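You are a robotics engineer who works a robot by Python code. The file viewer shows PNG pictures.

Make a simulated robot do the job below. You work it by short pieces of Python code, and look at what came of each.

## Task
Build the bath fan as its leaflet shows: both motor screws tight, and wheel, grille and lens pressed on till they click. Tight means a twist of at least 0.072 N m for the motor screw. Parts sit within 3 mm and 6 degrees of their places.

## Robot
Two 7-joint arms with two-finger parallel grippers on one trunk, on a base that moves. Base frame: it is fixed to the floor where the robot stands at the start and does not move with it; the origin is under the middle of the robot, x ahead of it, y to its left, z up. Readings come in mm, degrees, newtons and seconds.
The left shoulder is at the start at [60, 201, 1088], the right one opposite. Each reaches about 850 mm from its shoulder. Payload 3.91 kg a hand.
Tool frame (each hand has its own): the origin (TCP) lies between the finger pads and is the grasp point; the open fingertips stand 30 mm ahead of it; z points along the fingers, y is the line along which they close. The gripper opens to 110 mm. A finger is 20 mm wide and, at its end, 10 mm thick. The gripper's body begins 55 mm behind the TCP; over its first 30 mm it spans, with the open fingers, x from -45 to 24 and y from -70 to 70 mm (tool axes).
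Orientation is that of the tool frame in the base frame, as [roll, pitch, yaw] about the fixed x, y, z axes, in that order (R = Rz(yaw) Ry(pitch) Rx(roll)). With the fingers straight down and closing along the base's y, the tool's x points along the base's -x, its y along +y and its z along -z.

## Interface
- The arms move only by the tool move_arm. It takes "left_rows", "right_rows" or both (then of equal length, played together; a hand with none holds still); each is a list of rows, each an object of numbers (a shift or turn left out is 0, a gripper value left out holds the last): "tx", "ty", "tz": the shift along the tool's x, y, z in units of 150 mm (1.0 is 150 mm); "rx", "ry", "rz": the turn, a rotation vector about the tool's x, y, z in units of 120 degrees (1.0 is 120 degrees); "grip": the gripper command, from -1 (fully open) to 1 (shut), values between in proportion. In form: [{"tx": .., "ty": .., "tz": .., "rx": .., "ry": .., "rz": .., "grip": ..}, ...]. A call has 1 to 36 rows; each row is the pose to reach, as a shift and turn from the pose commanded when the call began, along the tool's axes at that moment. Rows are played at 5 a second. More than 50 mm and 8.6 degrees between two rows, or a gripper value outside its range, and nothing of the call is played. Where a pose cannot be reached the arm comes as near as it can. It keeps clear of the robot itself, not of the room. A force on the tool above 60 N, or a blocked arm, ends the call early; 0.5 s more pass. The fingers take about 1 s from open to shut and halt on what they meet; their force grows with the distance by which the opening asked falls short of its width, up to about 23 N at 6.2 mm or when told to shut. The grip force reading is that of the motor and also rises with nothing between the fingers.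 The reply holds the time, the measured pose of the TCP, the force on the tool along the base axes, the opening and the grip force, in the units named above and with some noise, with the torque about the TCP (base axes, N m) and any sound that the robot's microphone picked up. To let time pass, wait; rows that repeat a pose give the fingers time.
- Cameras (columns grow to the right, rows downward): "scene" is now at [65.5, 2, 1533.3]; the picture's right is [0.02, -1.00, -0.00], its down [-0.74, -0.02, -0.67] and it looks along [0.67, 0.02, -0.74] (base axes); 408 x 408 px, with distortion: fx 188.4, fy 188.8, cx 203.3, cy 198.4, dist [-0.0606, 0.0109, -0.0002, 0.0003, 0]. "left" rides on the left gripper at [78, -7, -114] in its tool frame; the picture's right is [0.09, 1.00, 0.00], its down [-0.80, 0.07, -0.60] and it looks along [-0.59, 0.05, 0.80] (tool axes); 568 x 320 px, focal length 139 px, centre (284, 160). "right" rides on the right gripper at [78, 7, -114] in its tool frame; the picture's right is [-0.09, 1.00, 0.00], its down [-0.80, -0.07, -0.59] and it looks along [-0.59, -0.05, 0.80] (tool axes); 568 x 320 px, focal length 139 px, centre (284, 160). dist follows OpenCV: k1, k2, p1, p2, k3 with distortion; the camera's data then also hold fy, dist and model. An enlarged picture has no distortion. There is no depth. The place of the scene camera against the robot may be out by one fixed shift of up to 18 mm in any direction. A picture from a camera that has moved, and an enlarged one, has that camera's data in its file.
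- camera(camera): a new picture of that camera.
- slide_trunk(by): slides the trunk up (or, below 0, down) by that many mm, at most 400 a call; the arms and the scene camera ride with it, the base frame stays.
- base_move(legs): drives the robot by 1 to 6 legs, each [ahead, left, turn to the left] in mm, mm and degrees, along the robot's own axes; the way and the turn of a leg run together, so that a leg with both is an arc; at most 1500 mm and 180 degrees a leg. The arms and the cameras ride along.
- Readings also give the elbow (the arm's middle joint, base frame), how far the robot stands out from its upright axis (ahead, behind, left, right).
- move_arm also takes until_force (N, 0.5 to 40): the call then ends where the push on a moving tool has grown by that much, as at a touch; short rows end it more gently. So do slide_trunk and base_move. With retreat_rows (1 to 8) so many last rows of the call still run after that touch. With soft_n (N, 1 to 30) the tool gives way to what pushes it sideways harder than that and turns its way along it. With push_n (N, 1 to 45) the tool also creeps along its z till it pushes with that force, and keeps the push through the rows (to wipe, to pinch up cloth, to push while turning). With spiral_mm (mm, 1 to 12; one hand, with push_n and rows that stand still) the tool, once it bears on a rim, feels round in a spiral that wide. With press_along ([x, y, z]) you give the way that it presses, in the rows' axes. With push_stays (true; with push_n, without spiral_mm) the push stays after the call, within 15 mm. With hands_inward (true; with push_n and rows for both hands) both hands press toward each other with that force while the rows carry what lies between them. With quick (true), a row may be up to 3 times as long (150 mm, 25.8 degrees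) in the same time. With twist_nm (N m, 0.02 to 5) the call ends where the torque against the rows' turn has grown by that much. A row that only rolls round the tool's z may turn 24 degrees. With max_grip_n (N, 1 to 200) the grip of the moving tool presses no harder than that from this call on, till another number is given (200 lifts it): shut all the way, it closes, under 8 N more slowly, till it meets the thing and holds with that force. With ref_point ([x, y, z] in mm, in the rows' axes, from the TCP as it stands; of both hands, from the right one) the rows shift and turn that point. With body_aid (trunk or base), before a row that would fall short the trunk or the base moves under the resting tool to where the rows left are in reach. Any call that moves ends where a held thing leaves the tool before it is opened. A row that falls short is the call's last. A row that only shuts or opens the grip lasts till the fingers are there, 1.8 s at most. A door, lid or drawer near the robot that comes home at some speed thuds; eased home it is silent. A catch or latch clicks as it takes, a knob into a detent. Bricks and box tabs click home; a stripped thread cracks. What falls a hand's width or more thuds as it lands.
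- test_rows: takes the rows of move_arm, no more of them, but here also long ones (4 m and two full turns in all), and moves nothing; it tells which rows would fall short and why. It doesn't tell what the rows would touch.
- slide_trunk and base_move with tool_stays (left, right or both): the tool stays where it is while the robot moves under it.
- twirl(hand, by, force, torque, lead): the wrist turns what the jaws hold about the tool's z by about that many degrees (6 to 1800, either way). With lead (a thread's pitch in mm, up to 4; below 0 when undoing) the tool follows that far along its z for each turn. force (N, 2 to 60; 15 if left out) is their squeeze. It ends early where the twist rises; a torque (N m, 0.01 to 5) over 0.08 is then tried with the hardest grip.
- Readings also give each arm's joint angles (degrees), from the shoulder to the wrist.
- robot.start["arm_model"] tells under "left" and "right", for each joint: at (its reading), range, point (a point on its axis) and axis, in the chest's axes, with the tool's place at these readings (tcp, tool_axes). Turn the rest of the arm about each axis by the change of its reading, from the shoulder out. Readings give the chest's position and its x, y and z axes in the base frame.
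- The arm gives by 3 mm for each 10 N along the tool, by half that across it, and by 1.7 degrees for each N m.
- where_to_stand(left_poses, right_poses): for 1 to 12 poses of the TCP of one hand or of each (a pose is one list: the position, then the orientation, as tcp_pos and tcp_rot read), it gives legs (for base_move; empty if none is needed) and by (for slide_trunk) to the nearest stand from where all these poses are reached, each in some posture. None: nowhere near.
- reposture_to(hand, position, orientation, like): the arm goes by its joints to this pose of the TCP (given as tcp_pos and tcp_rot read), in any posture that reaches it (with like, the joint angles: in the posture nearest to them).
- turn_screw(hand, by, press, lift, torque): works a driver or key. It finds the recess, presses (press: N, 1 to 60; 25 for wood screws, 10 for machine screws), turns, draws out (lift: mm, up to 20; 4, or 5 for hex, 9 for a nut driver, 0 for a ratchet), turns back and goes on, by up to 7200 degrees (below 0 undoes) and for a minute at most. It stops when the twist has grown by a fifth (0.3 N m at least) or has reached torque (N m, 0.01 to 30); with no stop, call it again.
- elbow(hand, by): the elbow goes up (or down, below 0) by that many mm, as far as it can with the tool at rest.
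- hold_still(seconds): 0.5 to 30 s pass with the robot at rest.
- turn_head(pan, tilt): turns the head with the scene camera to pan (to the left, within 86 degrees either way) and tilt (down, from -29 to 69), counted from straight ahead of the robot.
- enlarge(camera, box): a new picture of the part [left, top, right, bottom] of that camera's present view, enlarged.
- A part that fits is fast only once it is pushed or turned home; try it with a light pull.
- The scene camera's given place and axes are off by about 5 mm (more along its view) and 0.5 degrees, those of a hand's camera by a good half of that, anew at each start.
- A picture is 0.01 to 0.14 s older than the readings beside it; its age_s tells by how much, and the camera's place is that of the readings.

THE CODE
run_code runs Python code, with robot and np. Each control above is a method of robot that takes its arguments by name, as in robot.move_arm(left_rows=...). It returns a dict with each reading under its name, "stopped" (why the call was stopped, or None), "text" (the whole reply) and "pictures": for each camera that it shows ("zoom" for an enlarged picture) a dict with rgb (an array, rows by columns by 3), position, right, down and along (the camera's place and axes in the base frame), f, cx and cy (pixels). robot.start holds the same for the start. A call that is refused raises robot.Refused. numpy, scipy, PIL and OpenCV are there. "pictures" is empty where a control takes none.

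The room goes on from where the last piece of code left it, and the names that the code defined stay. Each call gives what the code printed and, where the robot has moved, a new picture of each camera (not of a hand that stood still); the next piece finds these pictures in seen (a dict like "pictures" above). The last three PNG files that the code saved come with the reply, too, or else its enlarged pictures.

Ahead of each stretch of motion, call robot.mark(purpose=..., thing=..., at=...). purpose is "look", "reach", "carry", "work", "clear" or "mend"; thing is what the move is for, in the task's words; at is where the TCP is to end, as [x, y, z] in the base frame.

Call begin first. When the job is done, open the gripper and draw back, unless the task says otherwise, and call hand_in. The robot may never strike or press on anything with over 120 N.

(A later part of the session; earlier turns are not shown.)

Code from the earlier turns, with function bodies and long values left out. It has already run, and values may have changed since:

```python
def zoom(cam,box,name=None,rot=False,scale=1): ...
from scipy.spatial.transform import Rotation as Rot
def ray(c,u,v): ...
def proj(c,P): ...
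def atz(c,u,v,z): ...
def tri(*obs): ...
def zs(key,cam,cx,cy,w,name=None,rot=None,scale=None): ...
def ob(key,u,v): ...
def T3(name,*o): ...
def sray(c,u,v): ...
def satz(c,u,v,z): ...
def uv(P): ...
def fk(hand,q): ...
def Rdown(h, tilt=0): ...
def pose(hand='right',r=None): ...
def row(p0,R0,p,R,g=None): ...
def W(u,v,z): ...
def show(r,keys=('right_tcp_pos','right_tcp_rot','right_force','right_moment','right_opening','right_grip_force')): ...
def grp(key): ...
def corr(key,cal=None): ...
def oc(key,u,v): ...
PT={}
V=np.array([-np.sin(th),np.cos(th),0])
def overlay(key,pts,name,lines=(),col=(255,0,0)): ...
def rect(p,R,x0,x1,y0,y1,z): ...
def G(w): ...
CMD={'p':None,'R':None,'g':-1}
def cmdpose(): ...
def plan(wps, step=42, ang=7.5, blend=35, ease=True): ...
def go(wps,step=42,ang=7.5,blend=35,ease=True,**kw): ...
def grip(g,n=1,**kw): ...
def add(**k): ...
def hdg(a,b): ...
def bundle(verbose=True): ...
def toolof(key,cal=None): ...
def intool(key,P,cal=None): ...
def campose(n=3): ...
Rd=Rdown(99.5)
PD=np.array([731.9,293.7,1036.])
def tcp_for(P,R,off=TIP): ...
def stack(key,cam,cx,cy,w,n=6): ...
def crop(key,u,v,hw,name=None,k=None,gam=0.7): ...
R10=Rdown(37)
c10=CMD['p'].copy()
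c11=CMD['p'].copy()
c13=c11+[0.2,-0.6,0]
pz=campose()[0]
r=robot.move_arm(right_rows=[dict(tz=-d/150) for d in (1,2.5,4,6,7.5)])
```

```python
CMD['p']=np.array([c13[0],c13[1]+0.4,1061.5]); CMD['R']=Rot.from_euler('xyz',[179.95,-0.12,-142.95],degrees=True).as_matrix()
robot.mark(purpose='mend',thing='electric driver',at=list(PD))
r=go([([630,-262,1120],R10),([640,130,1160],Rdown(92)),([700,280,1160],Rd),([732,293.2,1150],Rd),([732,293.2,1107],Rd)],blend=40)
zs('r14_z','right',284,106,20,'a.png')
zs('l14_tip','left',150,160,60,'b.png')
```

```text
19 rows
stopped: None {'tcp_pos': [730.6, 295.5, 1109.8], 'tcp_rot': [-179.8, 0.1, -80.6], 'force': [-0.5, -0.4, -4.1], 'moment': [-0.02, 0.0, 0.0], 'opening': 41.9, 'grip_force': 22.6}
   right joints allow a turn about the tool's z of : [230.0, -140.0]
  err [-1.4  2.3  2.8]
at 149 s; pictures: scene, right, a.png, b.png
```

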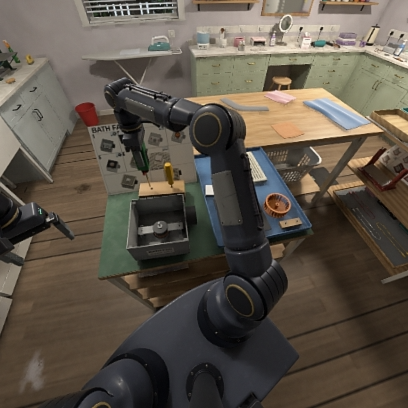

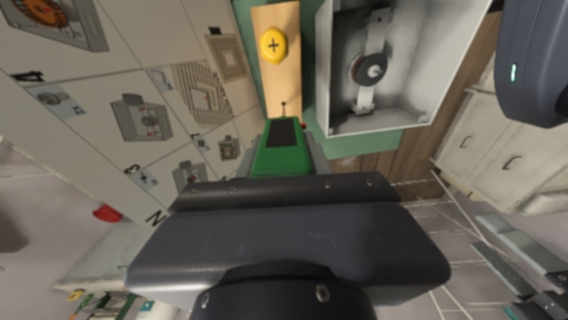

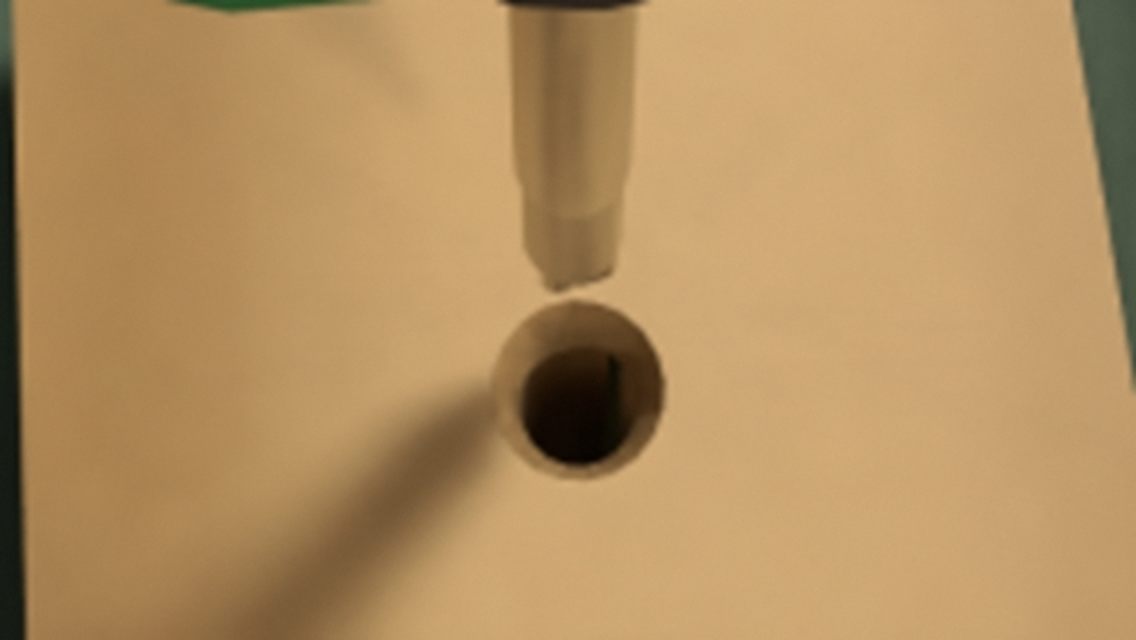

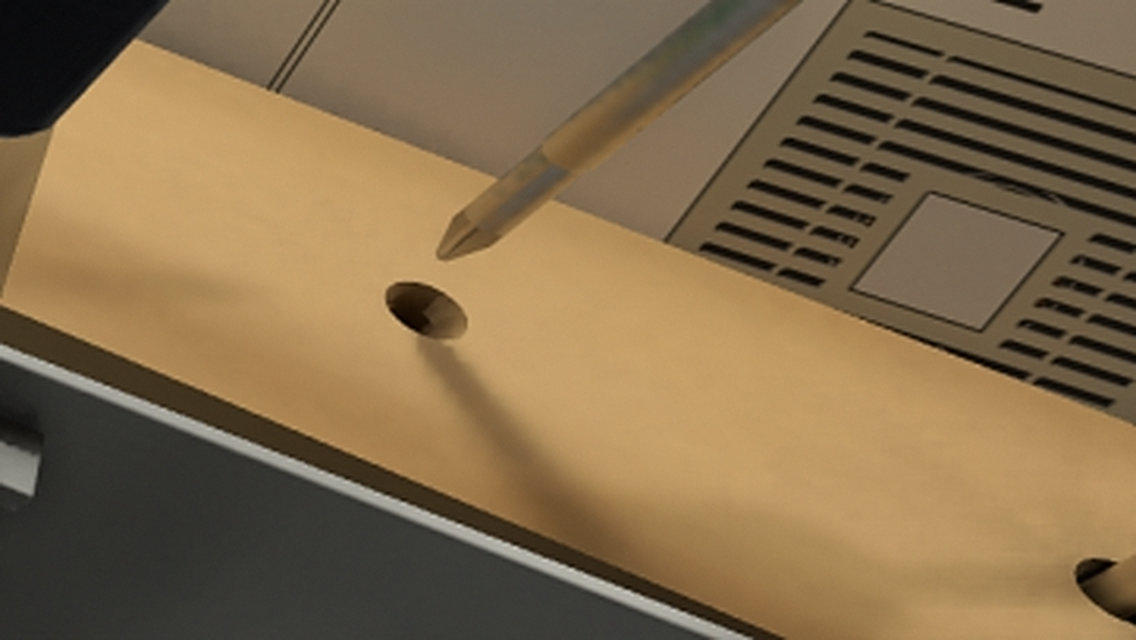

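```python
zs('s14_tip','scene',148,180,50,'a.png')
a=tri(oc('r14_z',570,288),oc('l14_tip',440,258)); b=tri(oc('r14_z',578,388),oc('l14_tip',426,310)); print(a,b,b[0]-a[0])
for i in range(4):
    p,R=campose(1); print(p.round(1),Rot.from_matrix(R).as_euler('xyz',degrees=True).round(2))
print(robot.camera(camera='right').keys())
```

```text
(array([731.5, 296.9, 938.1]), [0.4, 0.4]) (array([732.1, 293.1, 928.9]), [0.0, 0.0]) [ 0.6 -3.8 -9.2]
[ 731.2  295.7 1108.2] [-1.7975e+02  8.0000e-02 -8.0770e+01]
[ 731.2  295.7 1108.2] [-1.7975e+02  8.0000e-02 -8.0770e+01]
[ 731.2  295.7 1108.2] [-1.7975e+02  8.0000e-02 -8.0770e+01]
[ 731.2  295.7 1108.2] [-1.7975e+02  8.0000e-02 -8.0770e+01]
dict_keys(['stopped', 'text', 'taken', 'pictures'])
at 149 s; pictures: a.png
```

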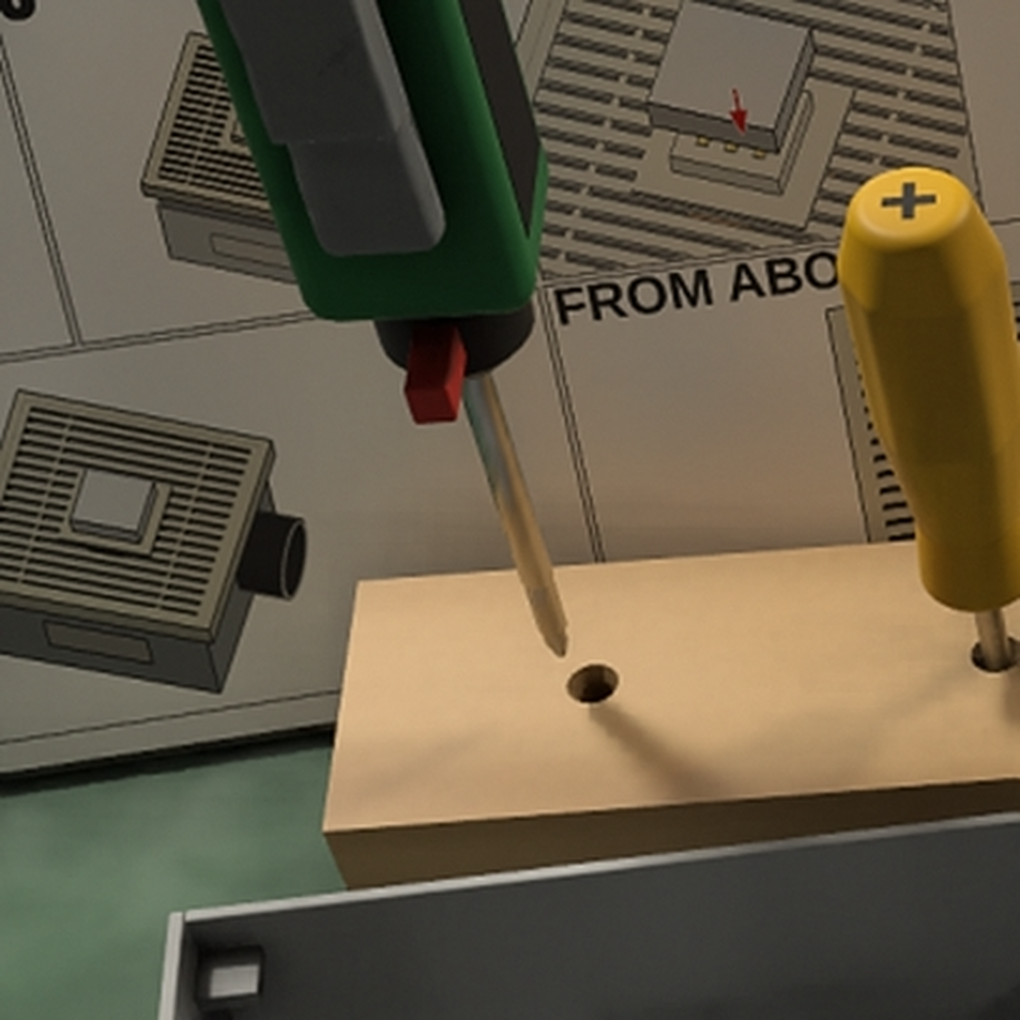

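```python
print('tabs',[uv(tri(oc('l1_hous',*a),oc('l_hous',*b))[0]) for a,b in [((649,372),(805,292)),((680,394),(846,289)),((641,301),(783,191)),((672,319),(822,188))]],uv(PT['bossR']))
c=CMD['p']+[0.6,-3.5,0]
robot.mark(purpose='carry',thing='electric driver',at=list(PD))
r=go([([c[0],c[1],1099],Rd),([c[0],c[1],1034.5],Rd)],step=14,blend=3)
PDc=CMD['p'].copy()
if not r['stopped'] and r['right_force'][2]<4:
    robot.mark(purpose='clear',thing='electric driver',at=list(PD+[0,0,100]))
    r=grip(G(60))
    Rs=Rdown(103); t=np.array([630.4,-264.8,935])
    robot.mark(purpose='reach',thing='motor screw',at=[630.2,-264.6,912])
    r=go([(PDc+[0,0,98],Rd),([690,200,1132],Rd),([645,-150,1040],Rs,G(26)),(t+[0,0,45],Rs),(t,Rs)],blend=22)
    zs('r15_z','right',284,125,90,'a.png')
    zs('s15_z','scene',286,215,40,'b.png')
    zs('s15_drv','scene',148,180,50,'c.png')
```

```text
tabs [array([585. ,  25.8, 898.4]), array([582.8,  14.4, 899.3]), array([620.6,  26.6, 898.2]), array([618.5,  15.2, 899.8])] [600.9  21.  893.5]
8 rows
stopped: None {'tcp_pos': [730.7, 289.6, 1036.2], 'tcp_rot': [-179.9, 0.7, -80.7], 'force': [-1.0, 2.9, -1.4], 'moment': [0.3, 0.06, -0.02], 'opening': 41.9, 'grip_force': 22.6}
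   right joints allow a turn about the tool's z of : [250.0, -140.0]
  err [-1.9 -0.1  1.7]
stopped: None {'tcp_pos': [732.3, 289.0, 1036.4], 'tcp_rot': [180.0, 0.2, -80.5], 'force': [0.5, 0.7, 0.5], 'moment': [0.0, -0.02, -0.01], 'opening': 59.6, 'grip_force': 0.1}
   left_mean force : [-0.02, 0.08, -0.15]
   right_mean force : [-0.18, 1.2, -0.38]
   right joints allow a turn about the tool's z of : [250.0, -140.0]
20 rows
stopped: None {'tcp_pos': [630.5, -267.2, 935.5], 'tcp_rot': [180.0, 0.1, -77.3], 'force': [-0.7, 0.1, -0.3], 'moment': [0.0, -0.03, 0.01], 'opening': 25.7, 'grip_force': 0.1}
   right joints allow a turn about the tool's z of : [360.0, -40.0]
  err [ 0.1 -2.4  0.5]
at 156 s; pictures: scene, right, a.png, b.png, c.png
```

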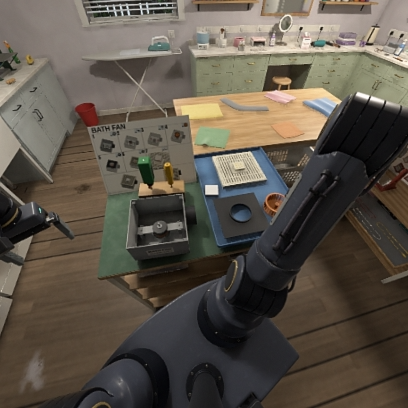

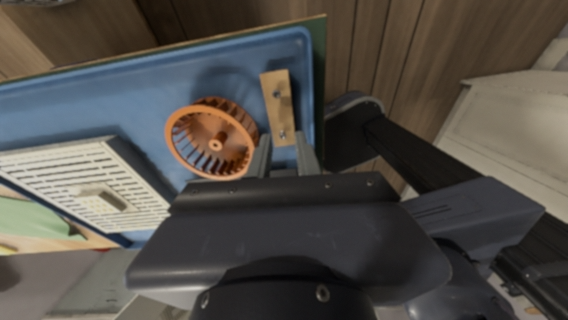

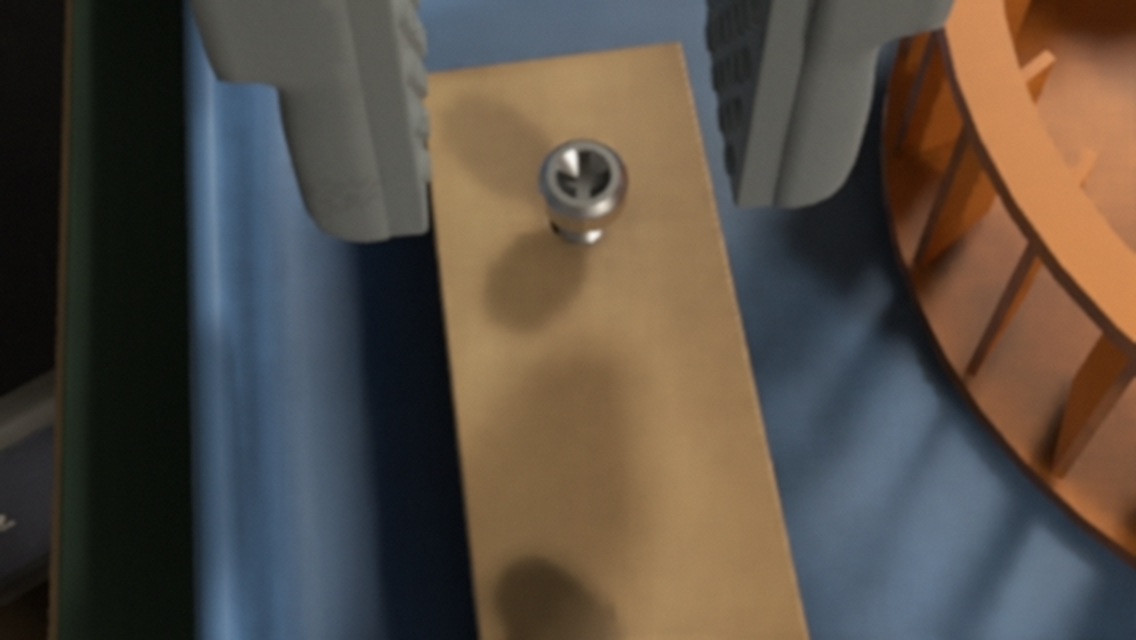

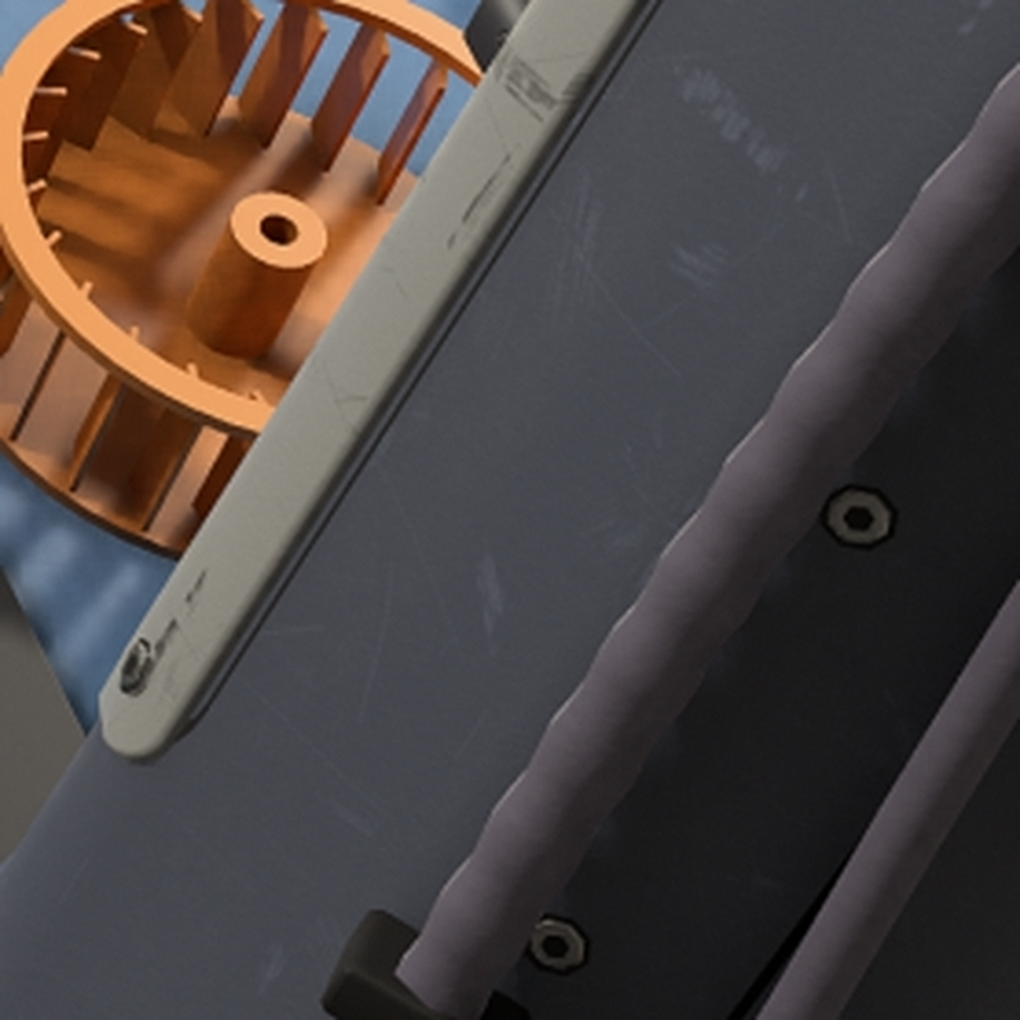

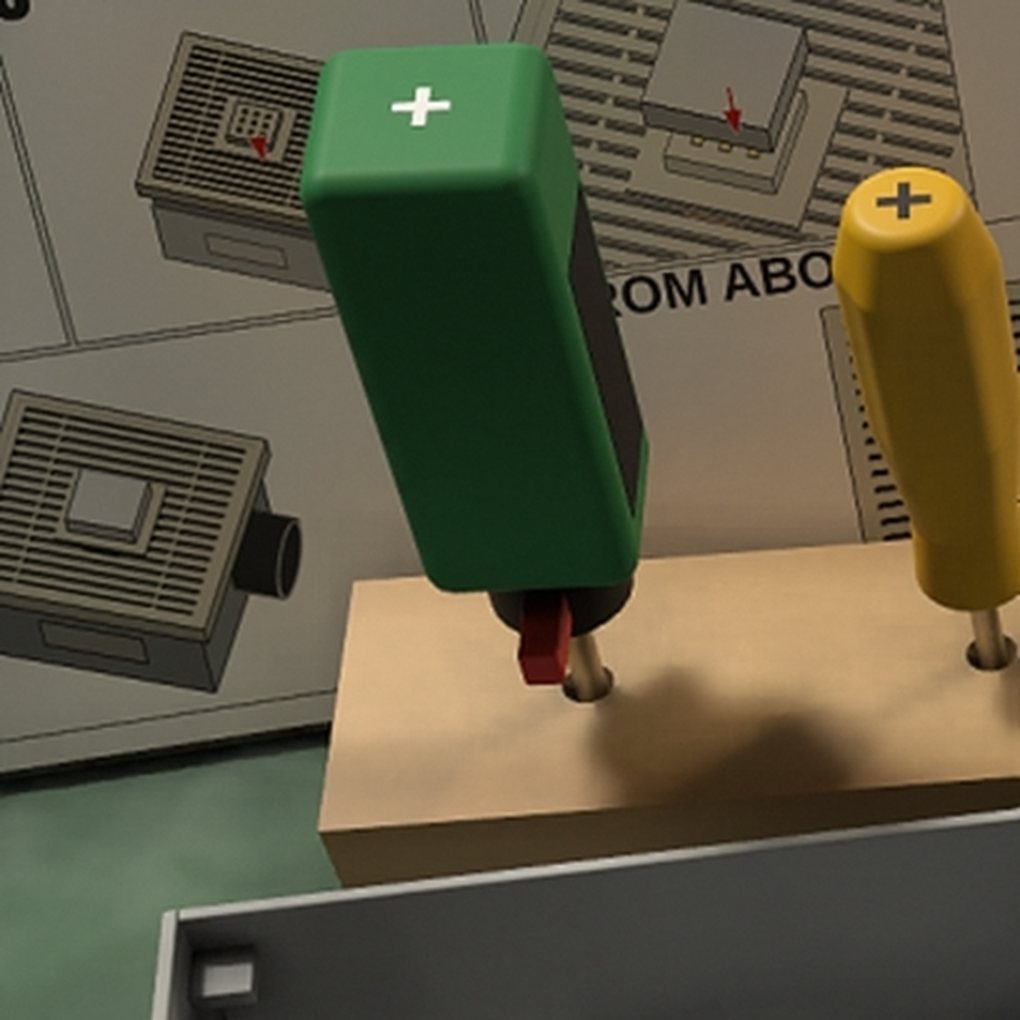

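```python
print('before',intool('r15_z',atz(*oc('r15_z',584,174),888.7)),atz(*oc('r15_z',681,42),878))
r=robot.hold_still(seconds=0.5); show(r)
zs('r16_z','right',284,125,90,'a.png')
zs('r16_w','right',250,120,200,'b.png')
zs('s16_drv','scene',148,180,50,'c.png')
zs('l16_drv','left',120,185,140)
```

```text
before [-2.33986233 -1.38265934 44.56058233] [ 639.53636195 -240.77483704  878.        ]
stopped: None {'tcp_pos': [630.6, -267.2, 935.6], 'tcp_rot': [180.0, 0.0, -77.3], 'force': [0.2, -0.3, 0.0], 'moment': [0.0, 0.01, -0.01], 'opening': 25.7, 'grip_force': 0.0}
   left_mean force : [0.04, -0.14, -0.29]
   right_mean force : [0.05, -0.16, -0.01]
at 156 s; pictures: scene, a.png, b.png, c.png
```

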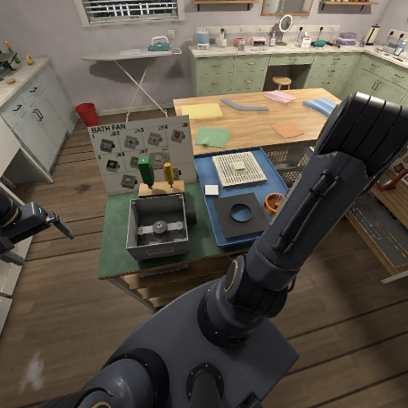

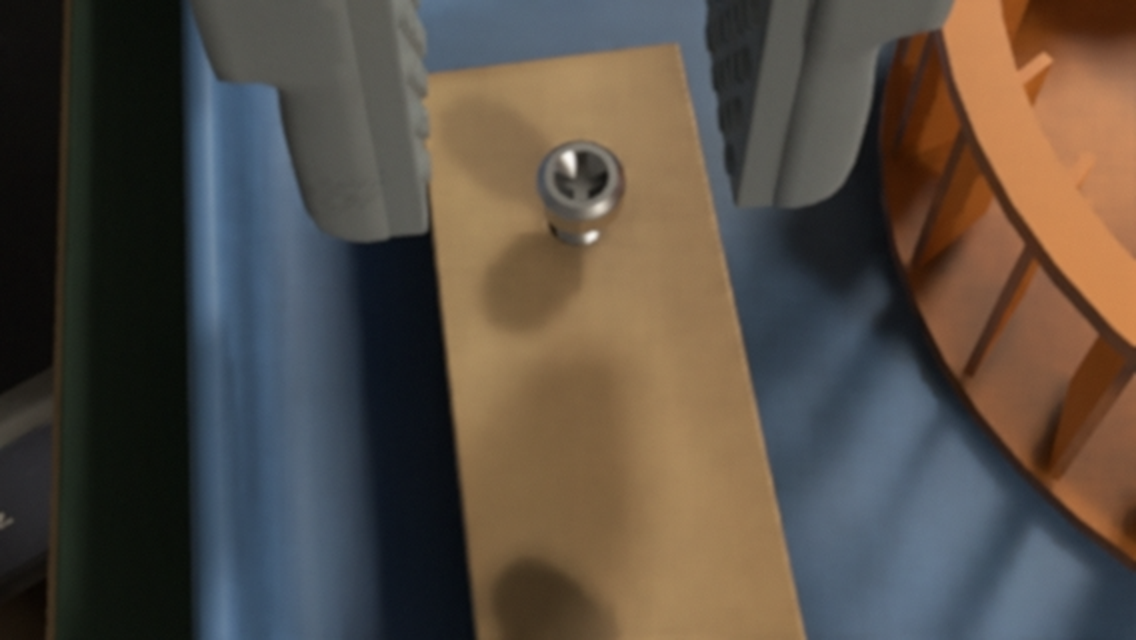

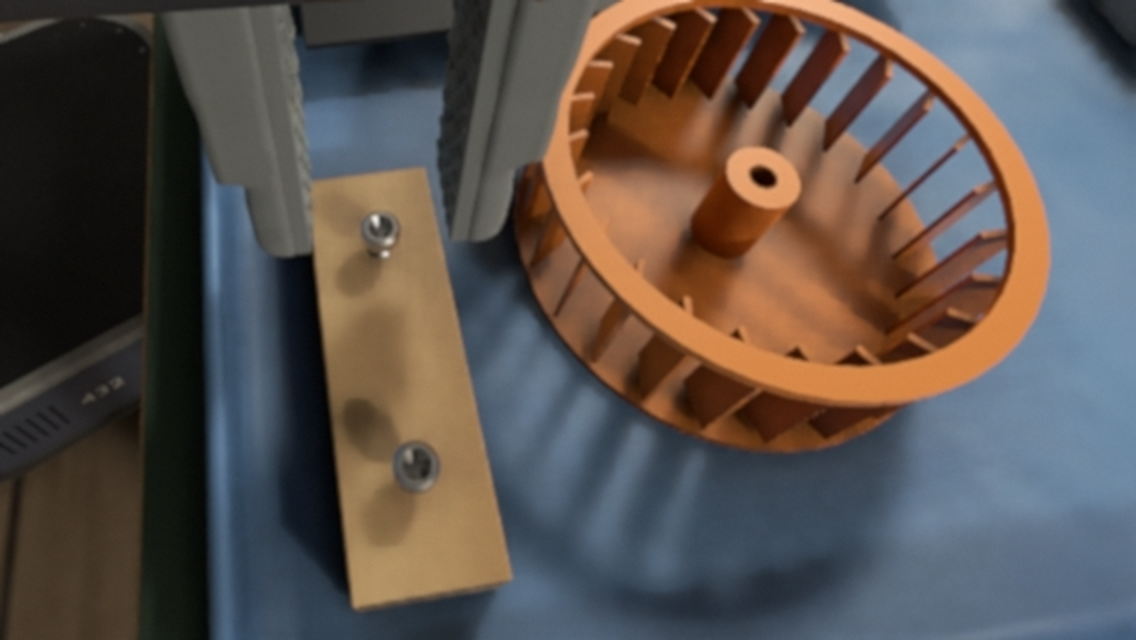

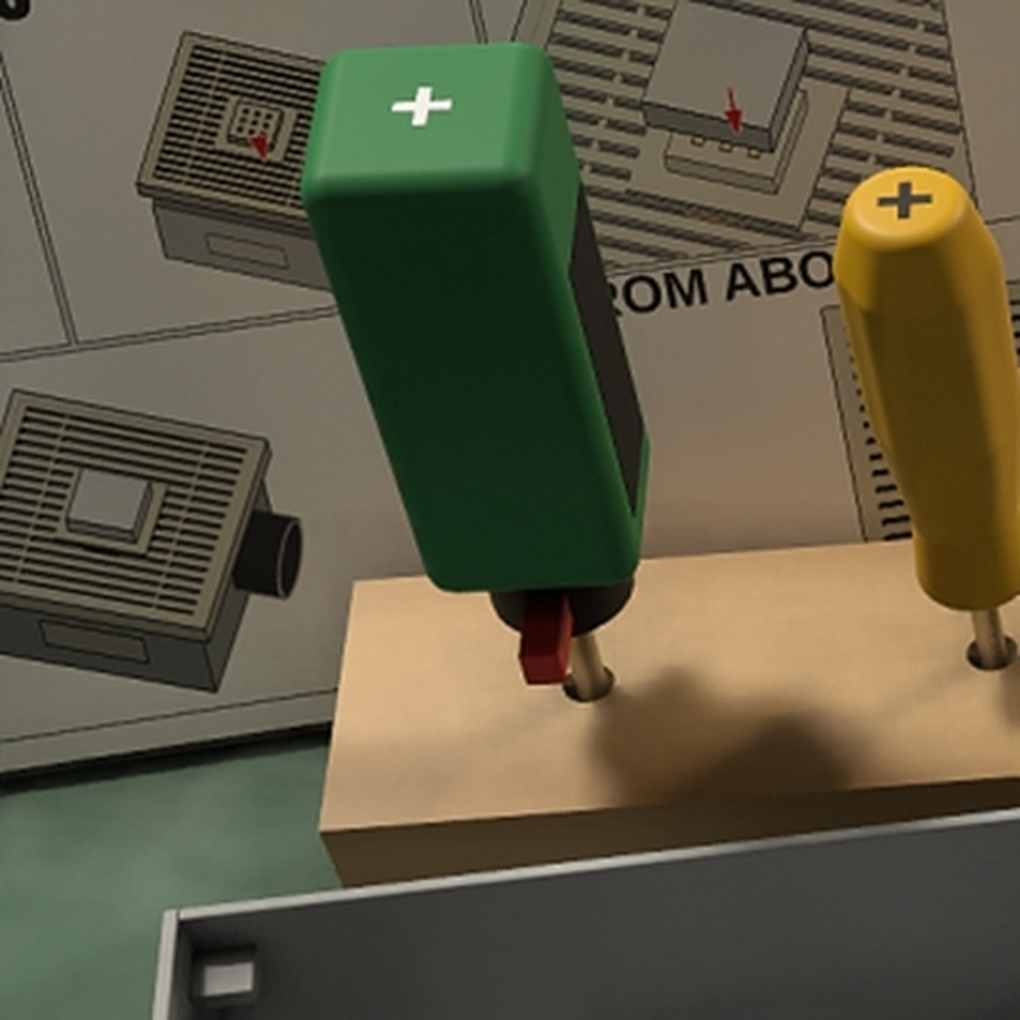

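```python
add(bkBL=('r16_z',679,43),bkBR=('r16_w',513,580),bkFR=('r16_w',353,611),screw2=('r16_w',416,464),hub=('r16_w',763,177))
bundle(['screw2','hub','bkBL'])
p,R=toolof('r16_z'); print(p)
h=atz(*oc('r16_z',581,175),PT['screw2'][2]); print('head',h,intool('r16_z',h),'hole',intool('r16_z',np.array([*PT['screw1'][:2],878])))
def toolz(key,u,v,z):
    p,R=toolof(key); o,d=ray(*oc(key,u,v)); o=R.T@(o-p); d=R.T@d; return o+d*(z-o[2])/d[2]
def tooly(key,u,v,y):
    p,R=toolof(key); o,d=ray(*oc(key,u,v)); o=R.T@(o-p); d=R.T@d; return o+d*(y-o[1])/d[1]
print('finger tips',toolz('r16_z',428,231,28),toolz('r16_z',738,205,28))
```

```text
cost 104.1 n 275 right [-0.43  1.56 -0.19  0.27  0.15 -0.24] sd [0.31 1.2  1.58 0.09 0.08 0.08]
screw2 [ 644.  -312.1  888.5] [0.5 0.6 2. ] [0.1, 0.2, 0.1, 0.2, 0.6, 0.4, 0.5]
hub [ 715.4 -242.2  893.3] [0.6 0.6 2. ] [0.2, 0.2, 0.4, 0.2, 0.8, 0.3, 0.3, 0.7]
bkBL [ 638.9 -241.3  877.9] [0.5 0.6 2. ] [0.6, 0.6, 0.6, 0.6, 0.3, 0.4]
[ 630.22248929 -267.31915983  934.14961974]
head [ 630.82162962 -264.36442547  888.54891224] [-2.75533189 -1.07888073 45.60756607] hole [-2.86708044 -0.46181856 56.15515095]
finger tips [10.28186756 13.58861316 28.        ] [ 10.05642442 -13.84886187  28.        ]
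at 156 s; pictures: none, as the robot has not moved
```

```python
c=CMD['p']+Rs@np.array([-2.4,-0.6,23.0])
robot.mark(purpose='reach',thing='motor screw',at=[630.2,-264.6,911])
r=go([(c+[0,0,12],Rs),(c,Rs)],step=10,blend=5)
zs('r17a_z','right',284,135,90,'b.png')
r=grip(1)
robot.mark(purpose='carry',thing='motor screw',at=[548.5,295,935])
r=go([(c+[0,0,26],Rs)],step=10)
zs('r17_z','right',284,135,90,'a.png')
```

```text
4 rows
stopped: None {'tcp_pos': [632.2, -262.9, 912.7], 'tcp_rot': [180.0, 0.0, -77.3], 'force': [-0.6, -0.4, -0.9], 'moment': [0.01, -0.01, 0.0], 'opening': 25.7, 'grip_force': 0.1}
   right joints allow a turn about the tool's z of : [360.0, -40.0]
  err [ 1.8 -0.6  0.7]
stopped: None {'tcp_pos': [629.6, -264.0, 912.3], 'tcp_rot': [-179.9, -0.1, -76.8], 'force': [-0.2, 0.3, 0.2], 'moment': [0.02, 0.0, 0.0], 'opening': 8.1, 'grip_force': 23.2}
   left_mean force : [0.16, -0.04, 0.03]
   right_mean force : [-0.01, -0.06, -0.06]
   right joints allow a turn about the tool's z of : [360.0, -40.0]
5 rows
stopped: None {'tcp_pos': [630.9, -263.6, 937.2], 'tcp_rot': [-179.9, -0.1, -76.8], 'force': [-0.4, 1.0, -1.2], 'moment': [0.01, 0.0, 0.02], 'opening': 8.1, 'grip_force': 23.1}
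   right joints allow a turn about the tool's z of : [360.0, -40.0]
  err [ 0.5 -1.3 -0.8]
at 160 s; pictures: scene, right, b.png, a.png
```

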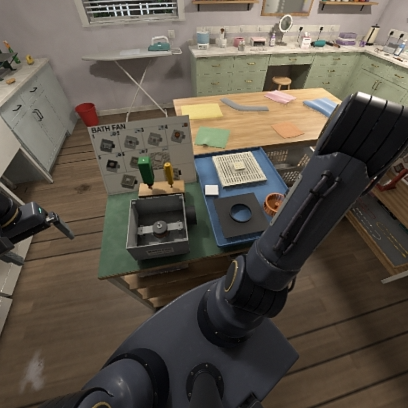

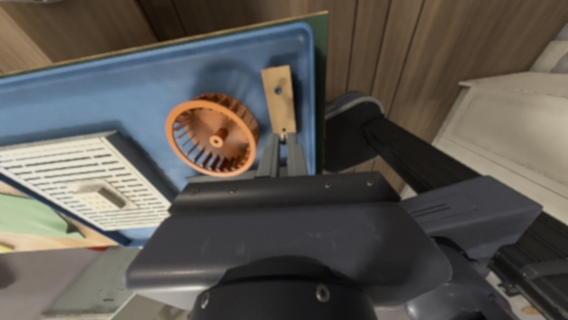

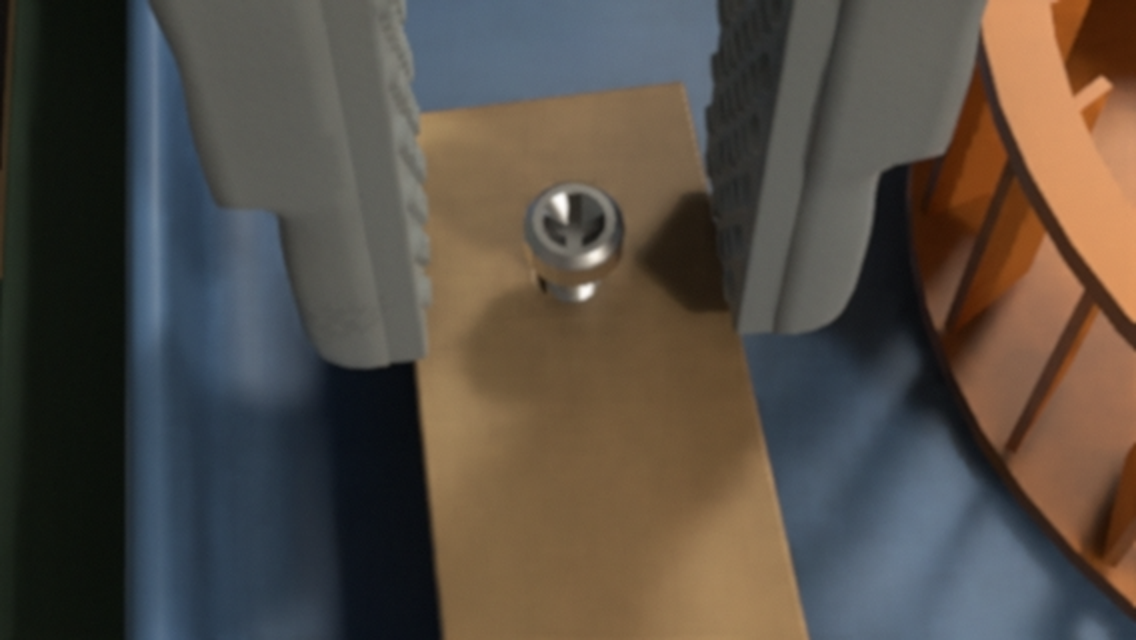

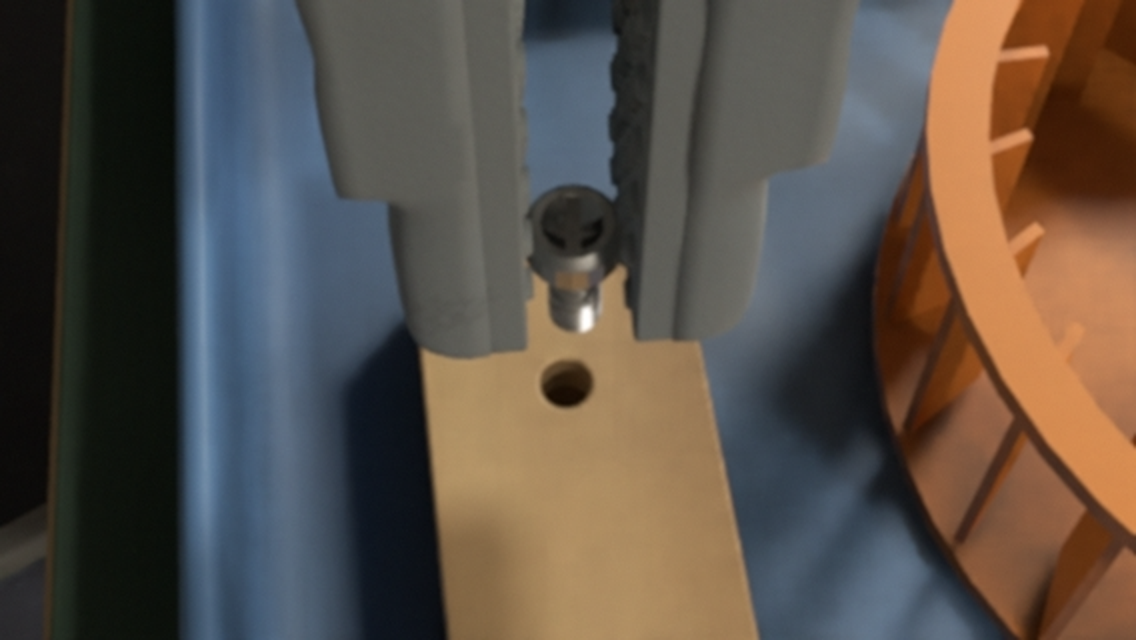

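```python
def toolx(key,u,v,x):
    p,R=toolof(key); o,d=ray(*oc(key,u,v)); o=R.T@(o-p); d=R.T@d; return o+d*(x-o[0])/d[0]
hd_=toolz('r17_z',573,221,23.0); tp=toolx('r17_z',575,333,hd_[0]+2.0); print(hd_,tp)
assert 34<tp[2]<48
t=tcp_for([*PT['bossR'][:2],896+7],Rs,np.array([hd_[0],0,tp[2]]))
robot.mark(purpose='carry',thing='motor screw',at=list(t-[0,0,11]))
r=go([([625,-215,1015],Rs),([595,40,1035],Rs),([t[0],t[1],1035],Rs),(t,Rs)],blend=35)
zs('r18_z','right',284,135,60,'a.png')
zs('l18_z','left',125,78,50,'b.png')
zs('s18_z','scene',178,226,36,'c.png')
```

```text
[5.79409737e-01 2.05601498e-02 2.30000000e+01] [ 2.57940974e+00 -2.14184393e-02  4.15790203e+01]
16 rows
stopped: None {'tcp_pos': [583.1, 153.2, 942.0], 'tcp_rot': [-179.9, -0.1, -76.8], 'force': [0.1, -0.2, 0.2], 'moment': [0.01, 0.01, 0.01], 'opening': 8.1, 'grip_force': 23.4}
   right joints allow a turn about the tool's z of : [290.0, -160.0]
  err [ 2.2 -2.  -2.6]
at 164 s; pictures: scene, right, a.png, b.png, c.png
```

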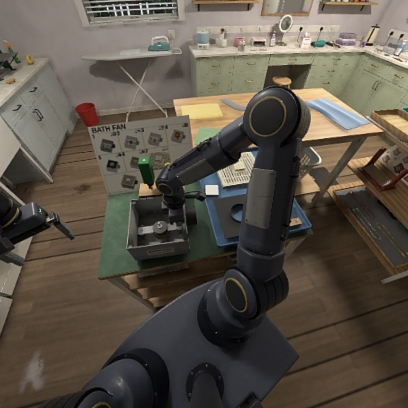

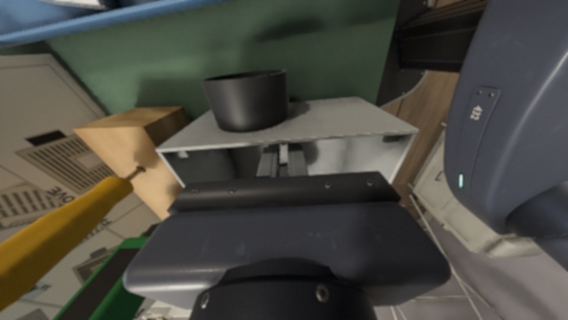

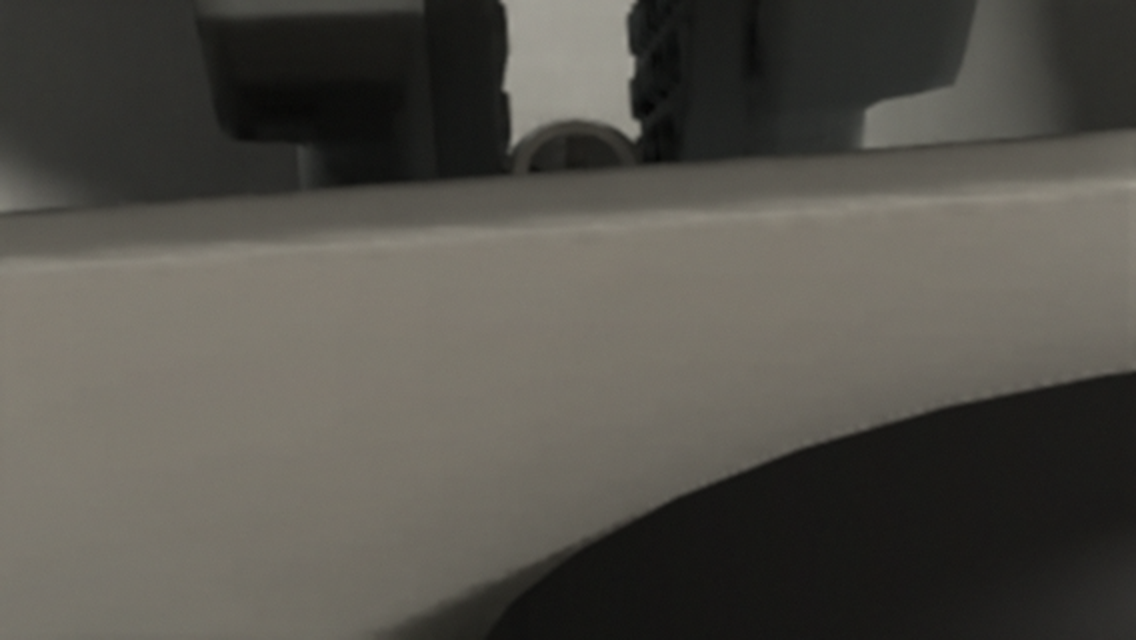

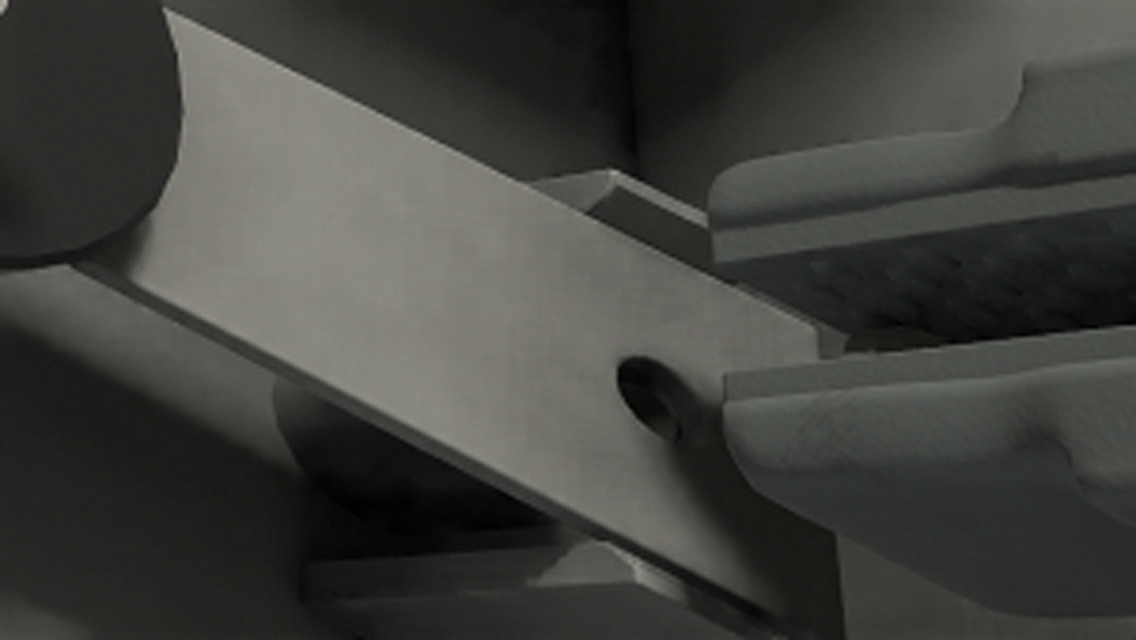

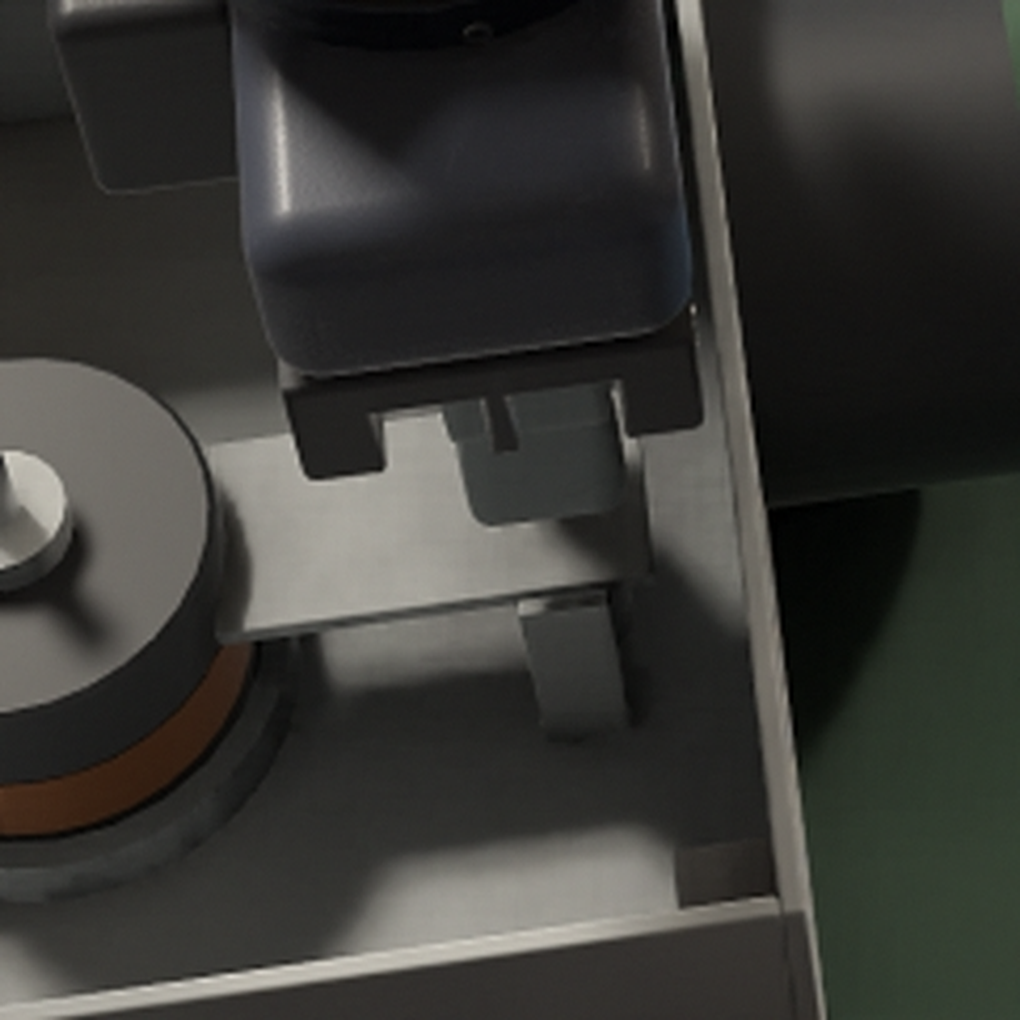

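```python
zs('r18_a','right',410,130,60,'a.png')
zs('r18_b','right',150,160,80,'b.png')
zs('l18_h','left',140,80,260,'c.png')
```

```text
at 164 s; pictures: a.png, b.png, c.png
```

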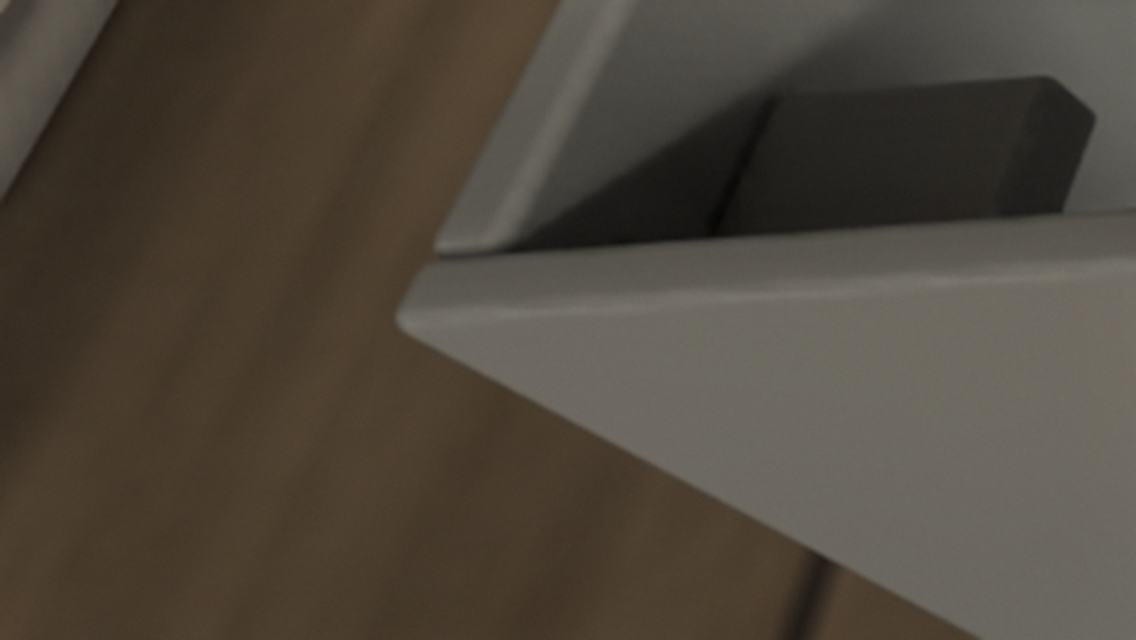

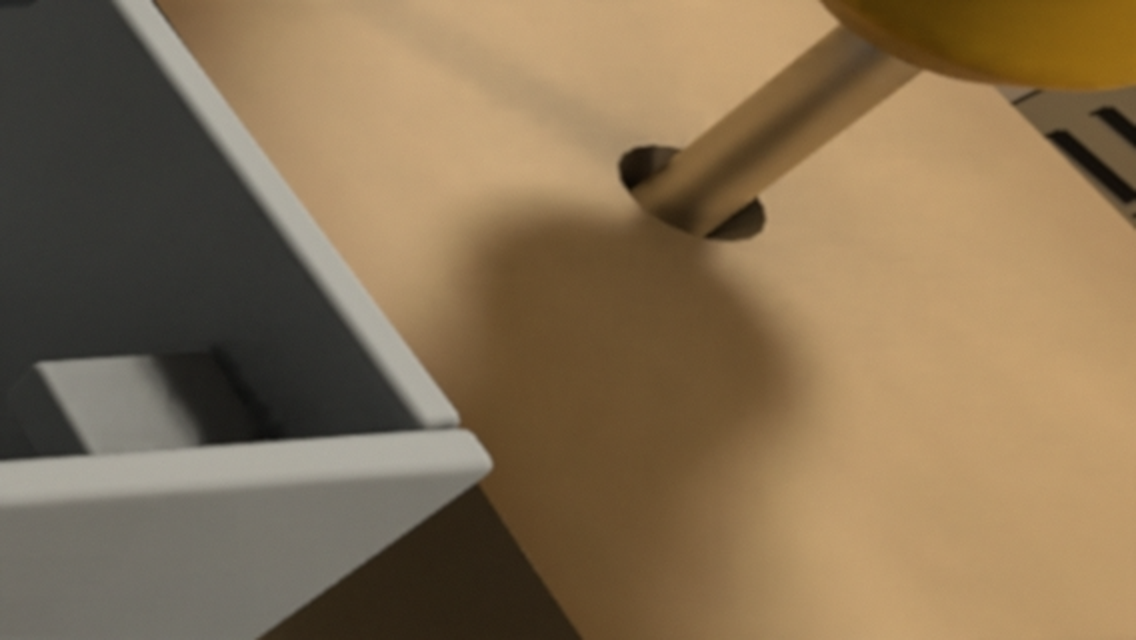

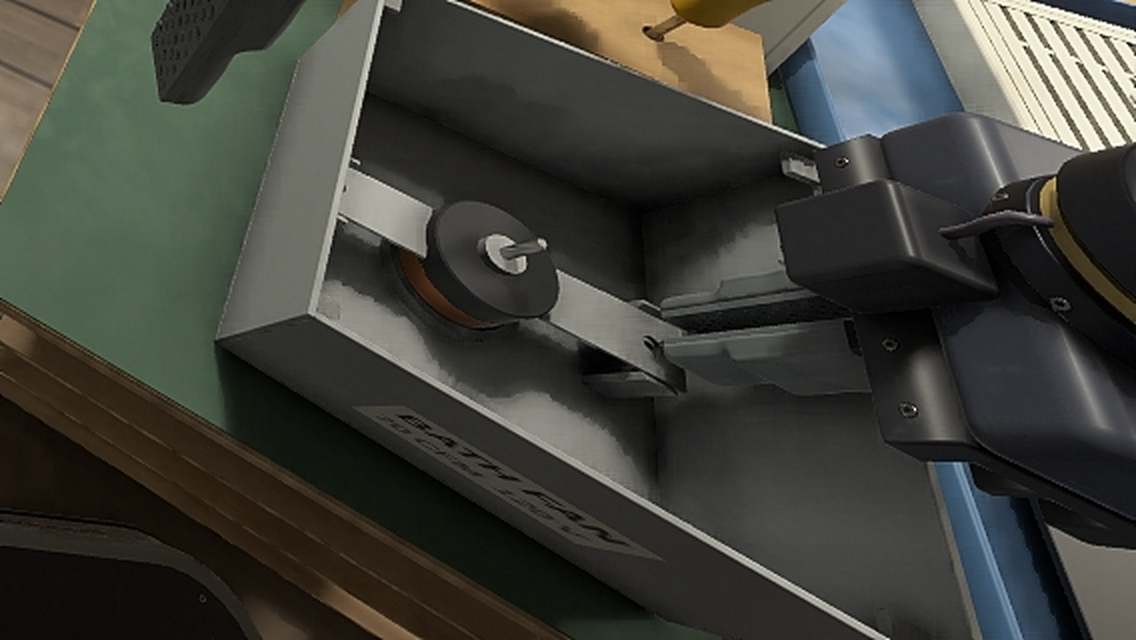

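```python
add(hFR=[('r18_a',395,322),('s18_z',806,909)],hBR=('r18_b',495,464),yhole=[('r18_b',692,193),('l18_h',652,32)],hFL=('l18_h',308,315),holeR=('l18_z',655,400),shaft=('l18_h',543,243),col=('l18_h',506,254))
bundle(['hFR','hBR','hFL','hBL','bossR','bossL','holeR','holeL','shaft','col'])
p,R=toolof('r18_z'); print(p,Rot.from_matrix(R).as_euler('xyz',degrees=True),CMD['p'])
ST_=np.array([0.6,0,41.5]); tip=p+R@ST_
print('tip',tip,'need',PT['bossR']-tip, 'model',(PT['hFR']+PT['hBR'])/2+28*V-tip, np.linalg.norm(PT['hFR']-PT['hBR']))
overlay('l18_z',[tip,PT['bossR']],'a.png',[rect(p,R,-10,10,4.5,14,30),rect(p,R,-10,10,-4.5,-14,30)])
overlay('s18_z',[tip,PT['bossR']],'b.png',[rect(p,R,-10,10,4.5,14,30),rect(p,R,-10,10,-4.5,-14,30)])
```

```text
cost 139.0 n 293 right [-0.42  1.38 -0.11  0.26  0.17 -0.27] sd [0.3  1.18 1.56 0.08 0.07 0.08]
hFR [490.5 104.7 963.6] [0.4 0.5 1.9] [0.3, 0.2, 0.2, 0.4, 0.2, 0.2, 0.3, 0.3, 0.0]
hBR [685.1 150.4 963.7] [0.5 0.5 1.9] [0.9, 0.4, 0.4, 0.7, 0.5, 0.5, 0.7, 5.0]
hFL [445.2 299.3 963.6] [0.5 0.6 1.9] [0.5, 0.2, 0.1, 0.4, 0.6, 0.2, 0.0, 0.3, 0.8, 0.2, 0.9]
hBL [639.8 345.1 963.6] [0.6 0.7 1.9] [0.5, 1.0, 0.5, 0.5, 0.2, 0.0, 0.4, 0.3, 1.0, 0.6, 0.2]
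bossR [581.  154.7 893.7] [0.5 0.5 1.9] [0.0, 0.2, 0.2, 0.4, 0.1, 0.2, 0.1]
bossL [548.4 295.  893.7] [0.6 0.6 1.9] [0.2, 0.3, 0.2, 0.2, 0.3]
holeR [581.8 155.6 896. ] [0.5 0.6 2. ] [0.1, 0.1, 0.2]
holeL [548.7 295.9 896.5] [0.6 0.7 2.1] [0.4, 0.2]
shaft [565.3 225.4 934.6] [0.6 0.6 2. ] [1.1, 0.8, 0.1]
col [564.9 225.6 911.8] [0.6 0.6 2. ] [0.2, 0.1, 0.1]
[582.20446728 154.6487125  943.04874024] [-1.79989475e+02  5.41771026e-03 -7.66797482e+01] [580.87062807 155.23549611 944.57902028]
tip [582.35299854 154.07314691 901.54894312] need [-1.35027897  0.59929191 -7.88226183] model [-0.79467056  0.77258992 62.13008795] 199.83610856406506
at 164 s; pictures: a.png, b.png
```

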